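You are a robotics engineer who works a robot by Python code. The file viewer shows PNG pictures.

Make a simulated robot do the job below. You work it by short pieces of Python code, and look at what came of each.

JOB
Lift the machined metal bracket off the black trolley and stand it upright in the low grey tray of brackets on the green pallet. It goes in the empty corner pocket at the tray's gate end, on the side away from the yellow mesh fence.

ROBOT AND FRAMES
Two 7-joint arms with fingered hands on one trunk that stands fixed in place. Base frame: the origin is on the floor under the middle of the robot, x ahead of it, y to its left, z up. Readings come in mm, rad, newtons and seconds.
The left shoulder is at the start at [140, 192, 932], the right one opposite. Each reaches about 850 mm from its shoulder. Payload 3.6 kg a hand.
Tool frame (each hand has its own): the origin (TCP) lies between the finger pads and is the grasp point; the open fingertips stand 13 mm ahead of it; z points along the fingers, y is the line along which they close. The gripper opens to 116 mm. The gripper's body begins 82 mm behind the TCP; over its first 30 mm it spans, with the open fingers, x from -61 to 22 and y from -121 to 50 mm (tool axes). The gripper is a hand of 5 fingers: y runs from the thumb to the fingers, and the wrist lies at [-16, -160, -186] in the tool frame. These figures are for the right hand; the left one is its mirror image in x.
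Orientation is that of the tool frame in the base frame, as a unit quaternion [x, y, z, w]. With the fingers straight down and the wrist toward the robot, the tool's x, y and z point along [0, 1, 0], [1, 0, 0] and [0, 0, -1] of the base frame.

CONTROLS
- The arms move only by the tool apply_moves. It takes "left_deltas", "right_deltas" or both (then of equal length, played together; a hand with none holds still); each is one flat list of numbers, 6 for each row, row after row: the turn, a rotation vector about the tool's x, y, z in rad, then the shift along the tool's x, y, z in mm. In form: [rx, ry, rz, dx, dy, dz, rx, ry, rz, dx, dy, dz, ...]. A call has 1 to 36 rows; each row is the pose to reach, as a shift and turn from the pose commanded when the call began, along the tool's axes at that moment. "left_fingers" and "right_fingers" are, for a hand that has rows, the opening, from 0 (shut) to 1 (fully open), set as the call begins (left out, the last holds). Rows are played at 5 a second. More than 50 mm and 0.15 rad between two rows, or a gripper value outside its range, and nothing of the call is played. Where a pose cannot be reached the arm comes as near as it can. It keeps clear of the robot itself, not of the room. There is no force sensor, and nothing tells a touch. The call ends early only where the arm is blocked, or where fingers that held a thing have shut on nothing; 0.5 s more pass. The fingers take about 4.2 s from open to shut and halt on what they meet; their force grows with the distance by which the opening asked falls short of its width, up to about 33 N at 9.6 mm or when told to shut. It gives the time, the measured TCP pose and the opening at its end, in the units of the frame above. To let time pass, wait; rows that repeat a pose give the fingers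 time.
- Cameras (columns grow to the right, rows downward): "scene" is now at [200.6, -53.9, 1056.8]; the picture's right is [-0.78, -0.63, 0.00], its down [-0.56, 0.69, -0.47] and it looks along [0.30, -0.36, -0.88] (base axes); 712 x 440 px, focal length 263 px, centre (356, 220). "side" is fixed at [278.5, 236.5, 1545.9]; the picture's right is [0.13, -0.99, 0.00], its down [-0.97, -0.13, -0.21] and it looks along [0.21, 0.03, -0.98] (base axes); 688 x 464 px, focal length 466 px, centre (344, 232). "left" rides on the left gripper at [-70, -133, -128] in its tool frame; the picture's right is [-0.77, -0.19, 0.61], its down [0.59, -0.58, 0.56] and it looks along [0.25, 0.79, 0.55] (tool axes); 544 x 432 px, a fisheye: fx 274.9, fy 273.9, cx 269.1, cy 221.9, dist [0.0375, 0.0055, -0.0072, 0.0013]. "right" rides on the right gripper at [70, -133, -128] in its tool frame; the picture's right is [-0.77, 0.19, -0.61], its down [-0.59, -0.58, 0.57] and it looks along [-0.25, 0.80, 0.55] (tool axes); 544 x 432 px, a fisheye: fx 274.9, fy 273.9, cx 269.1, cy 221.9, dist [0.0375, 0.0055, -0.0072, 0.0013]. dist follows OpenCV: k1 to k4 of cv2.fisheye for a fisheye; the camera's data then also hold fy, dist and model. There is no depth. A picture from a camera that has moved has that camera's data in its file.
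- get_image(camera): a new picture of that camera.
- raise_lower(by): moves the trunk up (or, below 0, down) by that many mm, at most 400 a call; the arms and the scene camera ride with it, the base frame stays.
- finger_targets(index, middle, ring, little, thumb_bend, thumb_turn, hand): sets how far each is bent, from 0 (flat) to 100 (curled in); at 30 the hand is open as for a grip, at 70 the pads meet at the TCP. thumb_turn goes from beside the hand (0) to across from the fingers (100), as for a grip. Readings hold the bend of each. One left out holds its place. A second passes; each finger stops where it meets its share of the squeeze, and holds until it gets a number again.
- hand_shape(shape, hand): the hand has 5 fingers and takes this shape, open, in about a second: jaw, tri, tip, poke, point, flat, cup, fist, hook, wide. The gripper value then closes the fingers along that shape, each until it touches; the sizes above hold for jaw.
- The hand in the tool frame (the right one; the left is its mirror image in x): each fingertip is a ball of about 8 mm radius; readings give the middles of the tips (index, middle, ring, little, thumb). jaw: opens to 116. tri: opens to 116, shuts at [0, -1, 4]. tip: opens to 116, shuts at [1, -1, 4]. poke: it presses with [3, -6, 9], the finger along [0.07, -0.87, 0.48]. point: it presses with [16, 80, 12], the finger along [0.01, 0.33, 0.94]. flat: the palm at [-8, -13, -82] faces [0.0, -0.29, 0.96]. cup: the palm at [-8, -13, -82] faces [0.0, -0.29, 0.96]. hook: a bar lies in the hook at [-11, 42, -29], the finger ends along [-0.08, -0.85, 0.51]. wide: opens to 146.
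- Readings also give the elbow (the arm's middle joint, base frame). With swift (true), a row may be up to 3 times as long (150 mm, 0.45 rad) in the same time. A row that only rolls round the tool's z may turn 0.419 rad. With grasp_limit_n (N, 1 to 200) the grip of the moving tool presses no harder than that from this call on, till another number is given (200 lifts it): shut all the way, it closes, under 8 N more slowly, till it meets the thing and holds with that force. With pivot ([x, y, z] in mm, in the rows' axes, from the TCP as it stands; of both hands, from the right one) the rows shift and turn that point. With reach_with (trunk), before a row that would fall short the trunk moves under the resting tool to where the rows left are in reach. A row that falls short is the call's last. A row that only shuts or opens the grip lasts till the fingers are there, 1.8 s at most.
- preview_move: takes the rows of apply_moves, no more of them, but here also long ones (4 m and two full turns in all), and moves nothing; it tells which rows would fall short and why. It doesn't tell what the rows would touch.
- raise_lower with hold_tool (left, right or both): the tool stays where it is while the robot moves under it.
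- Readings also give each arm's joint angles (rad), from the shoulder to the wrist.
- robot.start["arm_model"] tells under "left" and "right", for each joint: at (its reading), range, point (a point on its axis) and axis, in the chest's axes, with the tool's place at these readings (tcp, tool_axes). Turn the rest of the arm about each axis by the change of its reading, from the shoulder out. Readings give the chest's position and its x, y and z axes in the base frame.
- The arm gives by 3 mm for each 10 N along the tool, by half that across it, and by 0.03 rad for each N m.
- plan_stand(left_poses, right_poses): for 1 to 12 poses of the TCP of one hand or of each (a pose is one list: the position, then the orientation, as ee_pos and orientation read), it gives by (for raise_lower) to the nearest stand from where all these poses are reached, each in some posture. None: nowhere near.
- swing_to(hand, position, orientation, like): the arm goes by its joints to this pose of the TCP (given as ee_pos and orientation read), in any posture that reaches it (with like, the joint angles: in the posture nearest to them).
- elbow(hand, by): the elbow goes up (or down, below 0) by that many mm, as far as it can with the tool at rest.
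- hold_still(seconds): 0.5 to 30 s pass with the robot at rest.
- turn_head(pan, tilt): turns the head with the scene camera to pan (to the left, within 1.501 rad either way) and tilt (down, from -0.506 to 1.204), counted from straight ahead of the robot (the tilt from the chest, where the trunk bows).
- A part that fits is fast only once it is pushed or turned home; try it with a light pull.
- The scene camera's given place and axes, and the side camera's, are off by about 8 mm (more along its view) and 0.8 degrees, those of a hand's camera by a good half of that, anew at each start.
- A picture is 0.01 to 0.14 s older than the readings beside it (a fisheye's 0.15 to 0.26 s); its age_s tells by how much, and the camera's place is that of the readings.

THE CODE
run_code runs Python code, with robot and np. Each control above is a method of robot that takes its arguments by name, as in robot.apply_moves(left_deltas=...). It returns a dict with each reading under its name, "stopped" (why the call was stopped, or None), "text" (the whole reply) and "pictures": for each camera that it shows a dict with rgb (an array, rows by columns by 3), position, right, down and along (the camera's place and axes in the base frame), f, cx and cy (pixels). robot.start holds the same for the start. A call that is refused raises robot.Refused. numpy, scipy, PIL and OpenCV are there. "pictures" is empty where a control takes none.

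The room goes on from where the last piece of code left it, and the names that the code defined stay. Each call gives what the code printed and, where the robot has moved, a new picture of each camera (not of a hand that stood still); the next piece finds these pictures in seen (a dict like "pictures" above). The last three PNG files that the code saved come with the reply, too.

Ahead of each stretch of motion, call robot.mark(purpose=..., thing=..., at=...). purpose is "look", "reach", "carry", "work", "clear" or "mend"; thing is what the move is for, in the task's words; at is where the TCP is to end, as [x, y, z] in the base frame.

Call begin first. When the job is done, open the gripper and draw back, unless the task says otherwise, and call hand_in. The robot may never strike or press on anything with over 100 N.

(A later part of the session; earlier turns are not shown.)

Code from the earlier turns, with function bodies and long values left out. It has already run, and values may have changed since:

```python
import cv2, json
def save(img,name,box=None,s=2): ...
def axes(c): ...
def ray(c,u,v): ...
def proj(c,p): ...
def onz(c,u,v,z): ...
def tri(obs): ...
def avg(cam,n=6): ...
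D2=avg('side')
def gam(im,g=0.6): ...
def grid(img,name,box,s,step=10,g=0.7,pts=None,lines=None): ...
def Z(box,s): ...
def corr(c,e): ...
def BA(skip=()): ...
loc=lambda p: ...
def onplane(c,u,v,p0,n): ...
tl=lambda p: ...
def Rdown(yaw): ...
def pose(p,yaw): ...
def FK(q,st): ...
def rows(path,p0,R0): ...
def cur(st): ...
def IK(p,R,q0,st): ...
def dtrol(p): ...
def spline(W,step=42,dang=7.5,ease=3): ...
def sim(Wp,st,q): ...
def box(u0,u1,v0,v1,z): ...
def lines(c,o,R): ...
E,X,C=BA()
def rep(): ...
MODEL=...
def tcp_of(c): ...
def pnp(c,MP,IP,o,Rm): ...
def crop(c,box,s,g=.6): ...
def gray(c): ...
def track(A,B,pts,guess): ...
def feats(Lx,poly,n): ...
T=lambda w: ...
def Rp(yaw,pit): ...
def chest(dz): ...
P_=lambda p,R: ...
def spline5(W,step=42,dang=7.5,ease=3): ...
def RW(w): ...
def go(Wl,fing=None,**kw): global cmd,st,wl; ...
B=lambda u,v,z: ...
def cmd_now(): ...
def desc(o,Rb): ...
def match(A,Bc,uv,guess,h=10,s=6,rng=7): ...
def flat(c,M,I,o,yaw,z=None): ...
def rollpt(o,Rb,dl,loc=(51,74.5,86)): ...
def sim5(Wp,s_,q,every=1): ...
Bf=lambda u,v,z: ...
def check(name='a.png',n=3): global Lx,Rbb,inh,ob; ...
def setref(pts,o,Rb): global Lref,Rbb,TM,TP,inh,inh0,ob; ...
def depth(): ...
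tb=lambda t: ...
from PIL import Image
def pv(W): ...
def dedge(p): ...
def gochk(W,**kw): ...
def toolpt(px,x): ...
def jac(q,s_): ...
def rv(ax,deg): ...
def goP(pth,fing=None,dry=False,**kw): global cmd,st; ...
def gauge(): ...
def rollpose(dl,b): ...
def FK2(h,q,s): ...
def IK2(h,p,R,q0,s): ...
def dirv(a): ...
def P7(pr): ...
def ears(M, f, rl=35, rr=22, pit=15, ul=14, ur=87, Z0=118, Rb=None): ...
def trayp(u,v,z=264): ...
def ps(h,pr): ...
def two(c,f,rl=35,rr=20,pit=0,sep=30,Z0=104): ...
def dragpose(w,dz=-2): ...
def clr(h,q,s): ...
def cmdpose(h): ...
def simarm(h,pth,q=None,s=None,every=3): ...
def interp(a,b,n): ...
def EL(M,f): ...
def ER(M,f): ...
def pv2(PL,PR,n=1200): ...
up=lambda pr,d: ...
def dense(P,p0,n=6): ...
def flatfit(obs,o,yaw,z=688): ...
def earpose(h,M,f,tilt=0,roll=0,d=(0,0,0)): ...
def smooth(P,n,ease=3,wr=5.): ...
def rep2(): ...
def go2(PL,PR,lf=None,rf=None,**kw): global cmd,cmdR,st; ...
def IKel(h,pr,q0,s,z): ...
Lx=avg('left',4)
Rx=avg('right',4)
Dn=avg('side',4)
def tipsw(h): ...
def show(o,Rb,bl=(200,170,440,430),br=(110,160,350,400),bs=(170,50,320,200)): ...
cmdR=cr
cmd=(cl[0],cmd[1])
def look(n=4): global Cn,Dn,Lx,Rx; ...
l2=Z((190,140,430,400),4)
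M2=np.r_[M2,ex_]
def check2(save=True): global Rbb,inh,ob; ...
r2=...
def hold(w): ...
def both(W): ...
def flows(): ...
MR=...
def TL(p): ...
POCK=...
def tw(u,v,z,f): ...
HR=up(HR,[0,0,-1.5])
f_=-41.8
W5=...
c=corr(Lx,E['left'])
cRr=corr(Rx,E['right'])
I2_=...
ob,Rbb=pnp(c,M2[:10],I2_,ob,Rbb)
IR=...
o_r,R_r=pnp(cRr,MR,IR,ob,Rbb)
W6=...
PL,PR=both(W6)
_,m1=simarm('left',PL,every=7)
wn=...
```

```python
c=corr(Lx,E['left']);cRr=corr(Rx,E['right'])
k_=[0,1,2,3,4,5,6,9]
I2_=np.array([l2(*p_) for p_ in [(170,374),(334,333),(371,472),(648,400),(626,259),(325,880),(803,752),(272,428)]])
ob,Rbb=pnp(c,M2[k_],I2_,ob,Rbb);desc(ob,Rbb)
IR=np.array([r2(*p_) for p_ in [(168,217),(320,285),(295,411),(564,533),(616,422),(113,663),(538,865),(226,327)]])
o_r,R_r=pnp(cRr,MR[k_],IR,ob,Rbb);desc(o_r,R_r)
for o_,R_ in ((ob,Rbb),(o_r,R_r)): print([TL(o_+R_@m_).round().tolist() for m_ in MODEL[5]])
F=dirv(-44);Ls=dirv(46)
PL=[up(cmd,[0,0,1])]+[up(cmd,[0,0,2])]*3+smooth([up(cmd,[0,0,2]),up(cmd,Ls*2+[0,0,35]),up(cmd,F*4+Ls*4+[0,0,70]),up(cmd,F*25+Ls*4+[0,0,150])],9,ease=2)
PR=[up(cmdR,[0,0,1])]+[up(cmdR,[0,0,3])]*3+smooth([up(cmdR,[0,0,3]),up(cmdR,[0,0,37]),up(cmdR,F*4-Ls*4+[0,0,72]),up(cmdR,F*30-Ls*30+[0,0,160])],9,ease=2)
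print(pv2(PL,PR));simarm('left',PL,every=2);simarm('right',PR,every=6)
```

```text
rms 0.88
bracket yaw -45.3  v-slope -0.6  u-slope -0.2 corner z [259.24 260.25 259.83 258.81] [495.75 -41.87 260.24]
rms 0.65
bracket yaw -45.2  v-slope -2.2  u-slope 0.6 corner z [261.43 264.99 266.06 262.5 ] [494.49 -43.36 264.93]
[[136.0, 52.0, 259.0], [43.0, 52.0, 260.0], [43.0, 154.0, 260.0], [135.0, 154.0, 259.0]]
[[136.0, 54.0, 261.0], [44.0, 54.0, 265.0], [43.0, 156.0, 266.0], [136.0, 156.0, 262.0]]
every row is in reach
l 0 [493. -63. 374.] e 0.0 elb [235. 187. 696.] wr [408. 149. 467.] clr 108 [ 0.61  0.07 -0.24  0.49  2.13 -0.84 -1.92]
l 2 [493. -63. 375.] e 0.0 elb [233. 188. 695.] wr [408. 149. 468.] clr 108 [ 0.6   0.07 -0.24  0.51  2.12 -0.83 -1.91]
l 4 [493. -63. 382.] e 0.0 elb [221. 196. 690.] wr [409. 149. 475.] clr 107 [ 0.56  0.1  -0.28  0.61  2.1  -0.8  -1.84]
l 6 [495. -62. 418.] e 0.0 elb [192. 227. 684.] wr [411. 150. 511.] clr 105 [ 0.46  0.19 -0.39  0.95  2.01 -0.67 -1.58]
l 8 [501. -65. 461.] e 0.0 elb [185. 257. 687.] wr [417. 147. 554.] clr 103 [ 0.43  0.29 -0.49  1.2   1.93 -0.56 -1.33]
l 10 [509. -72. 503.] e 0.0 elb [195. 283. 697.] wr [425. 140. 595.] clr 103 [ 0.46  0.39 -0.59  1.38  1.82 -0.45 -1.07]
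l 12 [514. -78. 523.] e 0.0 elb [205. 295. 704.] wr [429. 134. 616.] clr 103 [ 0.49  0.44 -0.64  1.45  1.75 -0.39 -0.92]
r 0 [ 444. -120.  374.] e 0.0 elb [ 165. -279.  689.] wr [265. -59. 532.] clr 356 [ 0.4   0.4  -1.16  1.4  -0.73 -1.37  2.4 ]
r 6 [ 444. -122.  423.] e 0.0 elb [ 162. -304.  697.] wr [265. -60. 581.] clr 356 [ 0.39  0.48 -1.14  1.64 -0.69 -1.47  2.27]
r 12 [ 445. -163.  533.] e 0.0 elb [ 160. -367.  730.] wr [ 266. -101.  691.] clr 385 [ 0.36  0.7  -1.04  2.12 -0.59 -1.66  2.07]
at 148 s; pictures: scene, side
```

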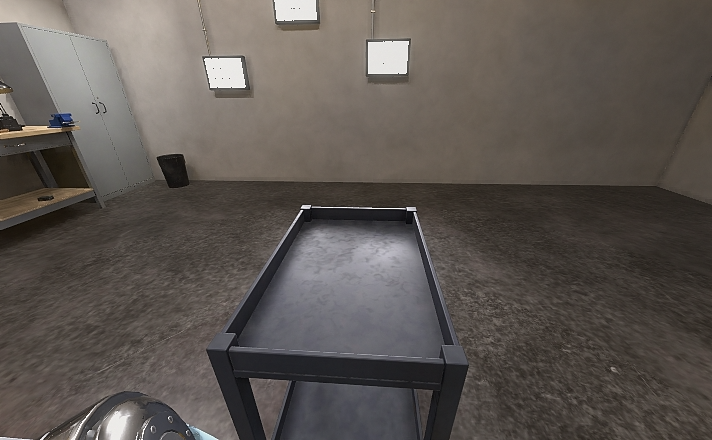

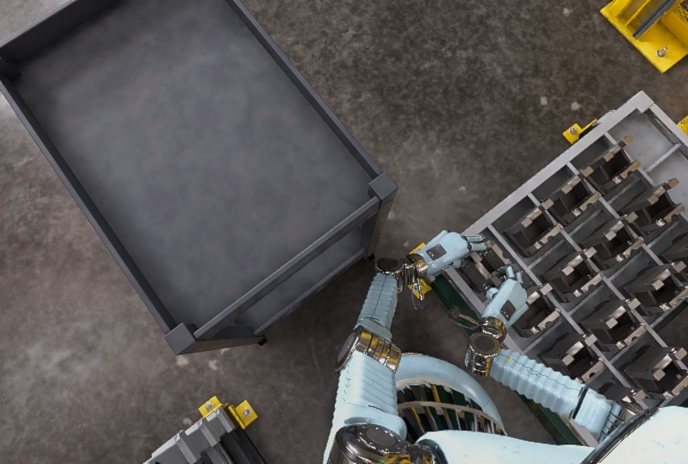

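```python
PL=[up(cmd,[0,0,.5]),up(cmd,[0,0,1]),up(cmd,[0,0,2]),up(cmd,[0,0,3]),up(cmd,[0,0,4]),up(cmd,[0,0,5])]+smooth([up(cmd,[0,0,5]),up(cmd,Ls*2+[0,0,35]),up(cmd,F*4+Ls*4+[0,0,70]),up(cmd,F*28+Ls*2+[0,0,160])],9,ease=2)
PR=[up(cmdR,[0,0,.5]),up(cmdR,[0,0,1.5]),up(cmdR,[0,0,3]),up(cmdR,[0,0,4]),up(cmdR,[0,0,5]),up(cmdR,[0,0,6])]+smooth([up(cmdR,[0,0,6]),up(cmdR,[0,0,37]),up(cmdR,F*4-Ls*4+[0,0,72]),up(cmdR,F*35-Ls*40+[0,0,175])],9,ease=2)
_,m1=simarm('left',PL,every=14)
robot.mark(purpose='clear',thing='machined metal bracket',at=PL[-1][0].round().tolist())
if m1>90 and go2(PL,PR,lf=0.6,rf=0.6):
    look()
    grid(Lx['rgb'],'a.png',(200,220,544,432),3,20,g=0.6);grid(Rx['rgb'],'b.png',(30,200,420,432),3,20,g=0.6);grid(Dn['rgb'],'c.png',(400,180,620,350),5,20,g=0.7)
```

```text
l 0 [493. -63. 374.] e 0.0 elb [236. 186. 696.] wr [408. 149. 466.] clr 108 [ 0.61  0.07 -0.24  0.48  2.13 -0.84 -1.93]
l 14 [514. -81. 533.] e 0.0 elb [210. 301. 707.] wr [430. 131. 626.] clr 105 [ 0.5   0.46 -0.67  1.49  1.71 -0.36 -0.83]
stopped None t 152.5 chest [87.2, -0.1, 992.9]
left [517.5, -81.4, 530.5] err [ 3.16 -0.21 -2.51] [-0.03  0.03 -0.25] w 69.7 tri [46.0, 46.0, 95.0, 96.0, 46.0, 100.0] 
   tips [[-9.0, 43.1, 4.2], [9.9, 43.2, 3.2], [25.2, -27.0, -51.1], [36.8, -29.1, -59.6], [-0.8, -44.3, 5.0]] 
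   q [0.513, 0.461, -0.675, 1.471, 1.724, -0.363, -0.852] elb [212.3, 300.4, 706.1] clr 105
right [441.4, -172.1, 544.6] err [-0.13  1.41 -3.39] [0.2  0.2  0.16] w 71.9 tri [46.0, 45.0, 95.0, 96.0, 45.0, 99.0] 
   tips [[8.6, 43.0, 5.1], [-9.2, 43.0, 5.0], [-25.5, -25.9, -51.2], [-37.2, -29.3, -60.2], [-0.1, -44.1, 4.9]] 
   q [0.342, 0.74, -1.023, 2.183, -0.574, -1.669, 2.051] elb [156.5, -379.0, 738.6] clr 396
at 153 s; pictures: scene, right, left, side, a.png, b.png, c.png
```

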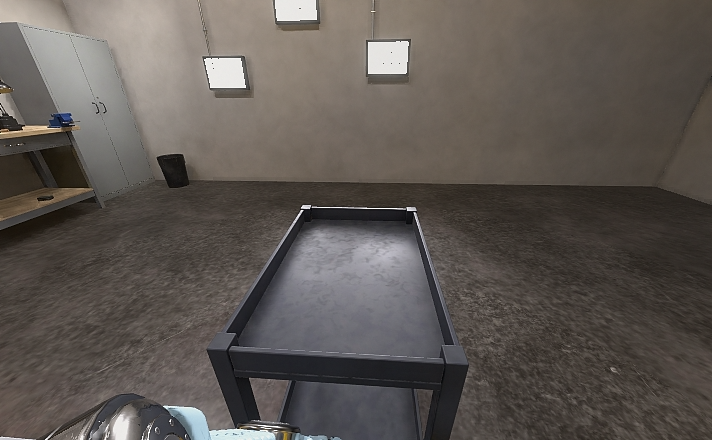

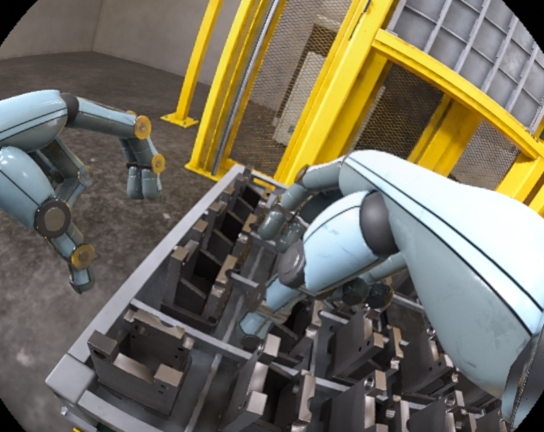

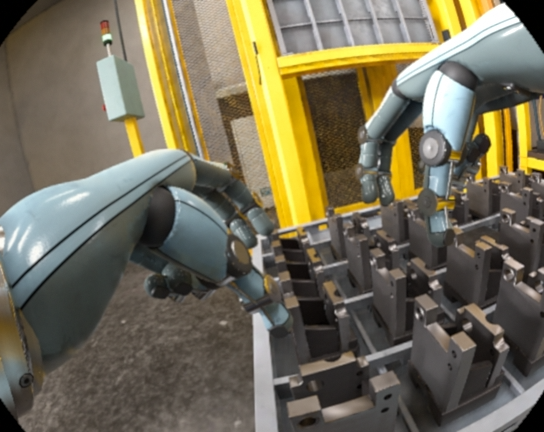

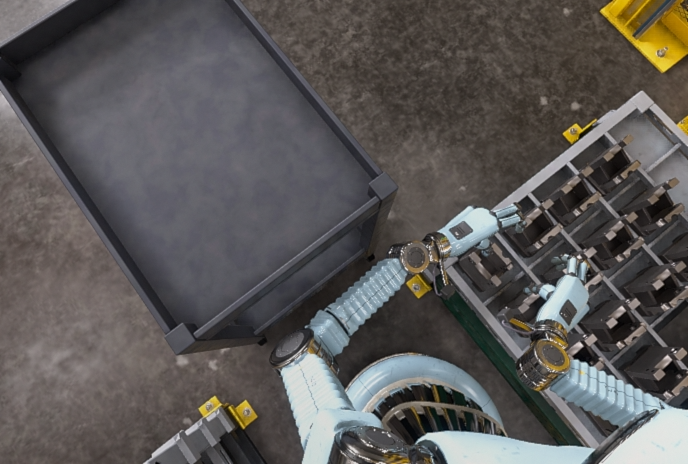

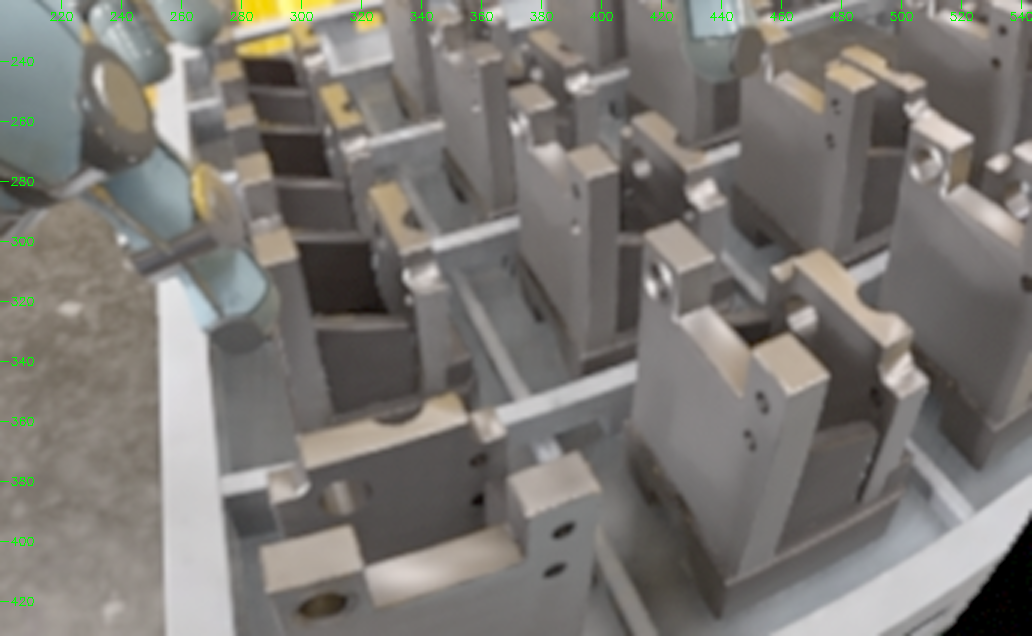

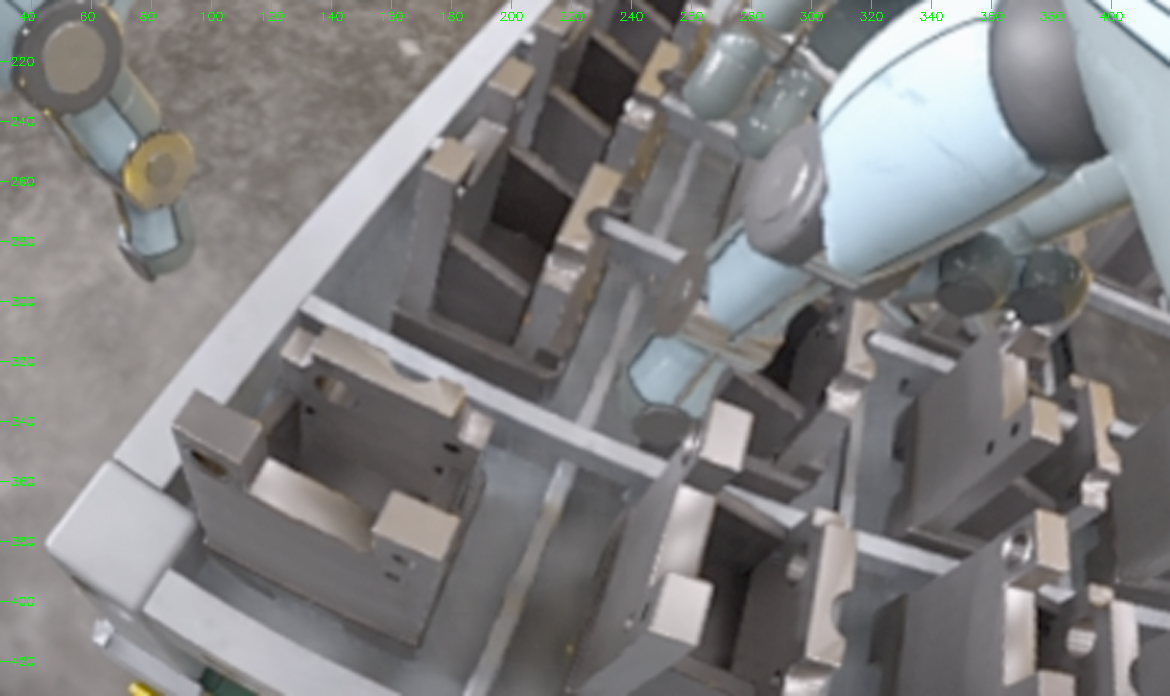

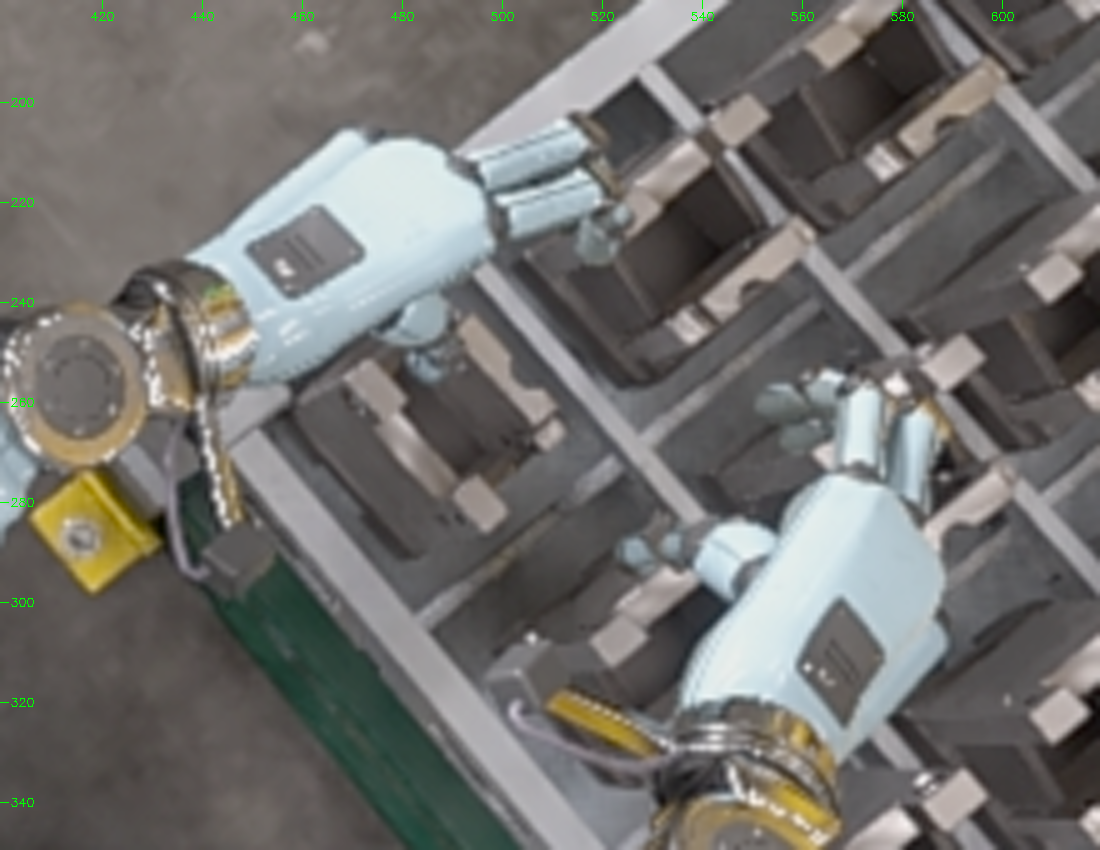

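```python
la=Z((200,220,544,432),3);ra=Z((30,200,420,432),3);c=corr(Lx,E['left']);cRr=corr(Rx,E['right'])
def tri2(a,b):
    A=np.zeros((3,3));B=np.zeros(3)
    for o,d in (ray(c,*la(*a)),ray(cRr,*ra(*b))): Pm=np.eye(3)-np.outer(d,d);A+=Pm;B+=Pm@o
    return TL(np.linalg.solve(A,B)).round(1)
for nm,a,b in (('own left ear',(265,593),(175,426)),('own right ear',(601,490),(440,561)),('own B top left',(305,468),(313,351)),('own B top right',(468,418),(452,416)),('N1 far ear',(683,272),(699,459)),('N1 near ear',(790,400),(650,631)),('N1 near ear b',(829,378),(700,646))): print(nm,tri2(a,b))
g_=lambda im,b:cv2.cvtColor(np.uint8(im['rgb']),cv2.COLOR_RGB2GRAY)[b[1]:b[3],b[0]:b[2]].astype('f')
for nm,b in (('trolley',(360,160,410,215)),('tray far corner',(610,85,680,150)),('N2',(530,215,566,255)),('row',(560,160,620,215))): print(nm,np.round(cv2.phaseCorrelate(g_(D2,b),g_(Dn,b))[0],2))
print('lowest fingertips',tipsw('left')[:,2].min(),tipsw('right')[:,2].min())
Image.fromarray(np.uint8(np.hstack([D2['rgb'][80:464,400:688],Dn['rgb'][80:464,400:688]]))).resize((1440,960),Image.BICUBIC).save('a.png')
```

```text
own left ear [ 51.   51.7 396.1]
own right ear [ 53.6 153.4 399. ]
own B top left [118.9  68.6 369.7]
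own B top right [121.5 131.4 371.1]
N1 far ear [133.9 226.7 397.7]
N1 near ear [ 61.5 227.7 393.3]
N1 near ear b [ 63.  246.2 392.2]
trolley [0.04 0.08]
tray far corner [ 0.11 -0.01]
N2 [ 0.26 -0.24]
row [ 0.2  -0.07]
lowest fingertips 511.62094872402054 536.2732150896733
at 153 s; pictures: a.png
```

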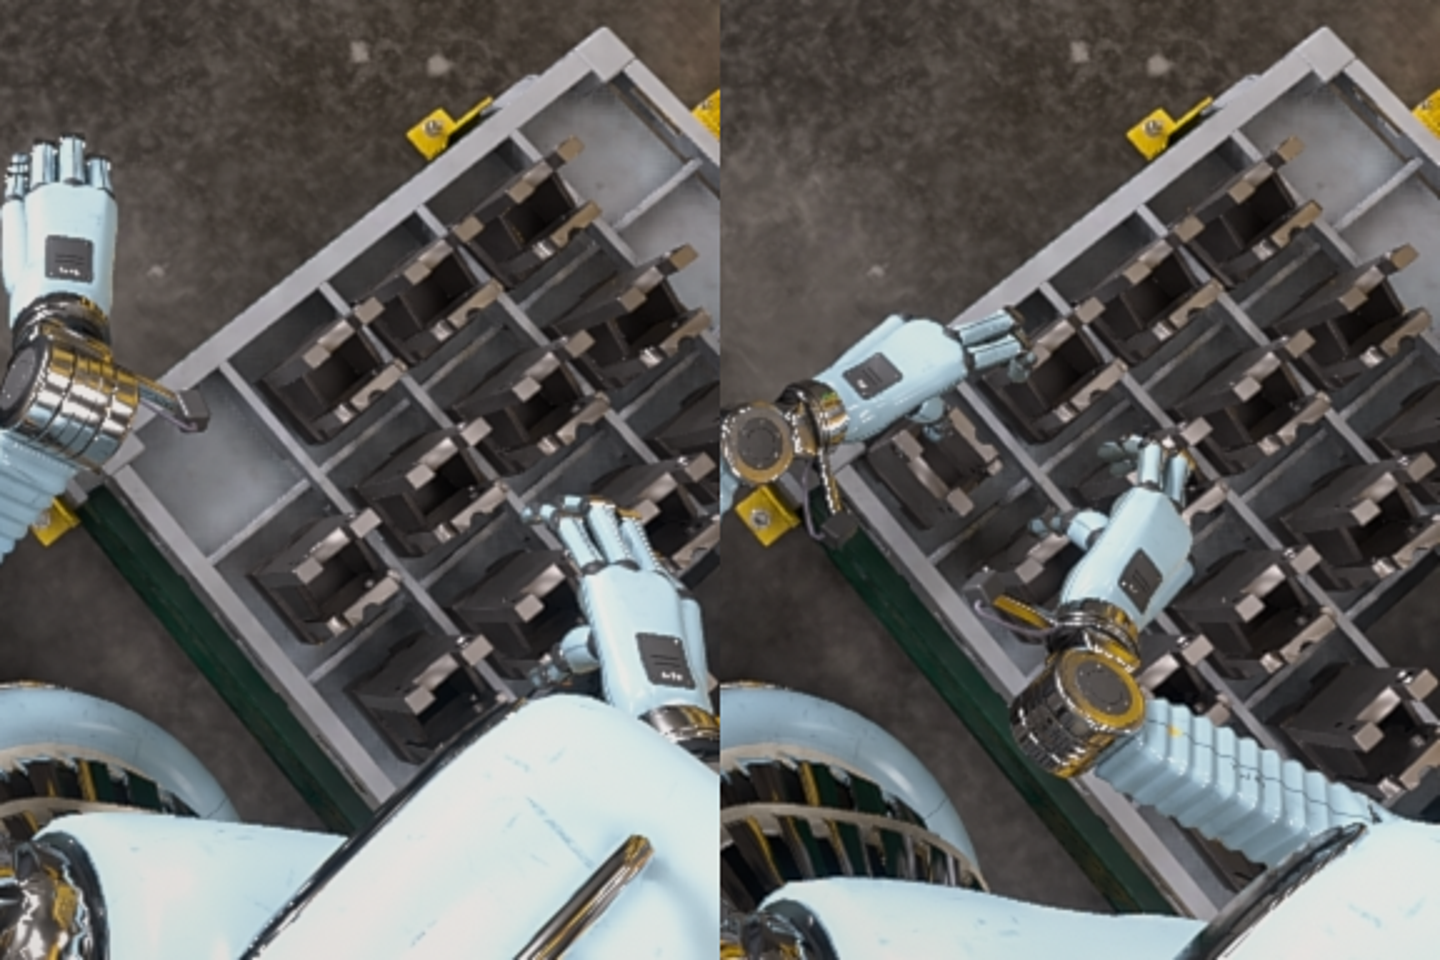

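Request:
hand_in()

```text
Handed in.
```

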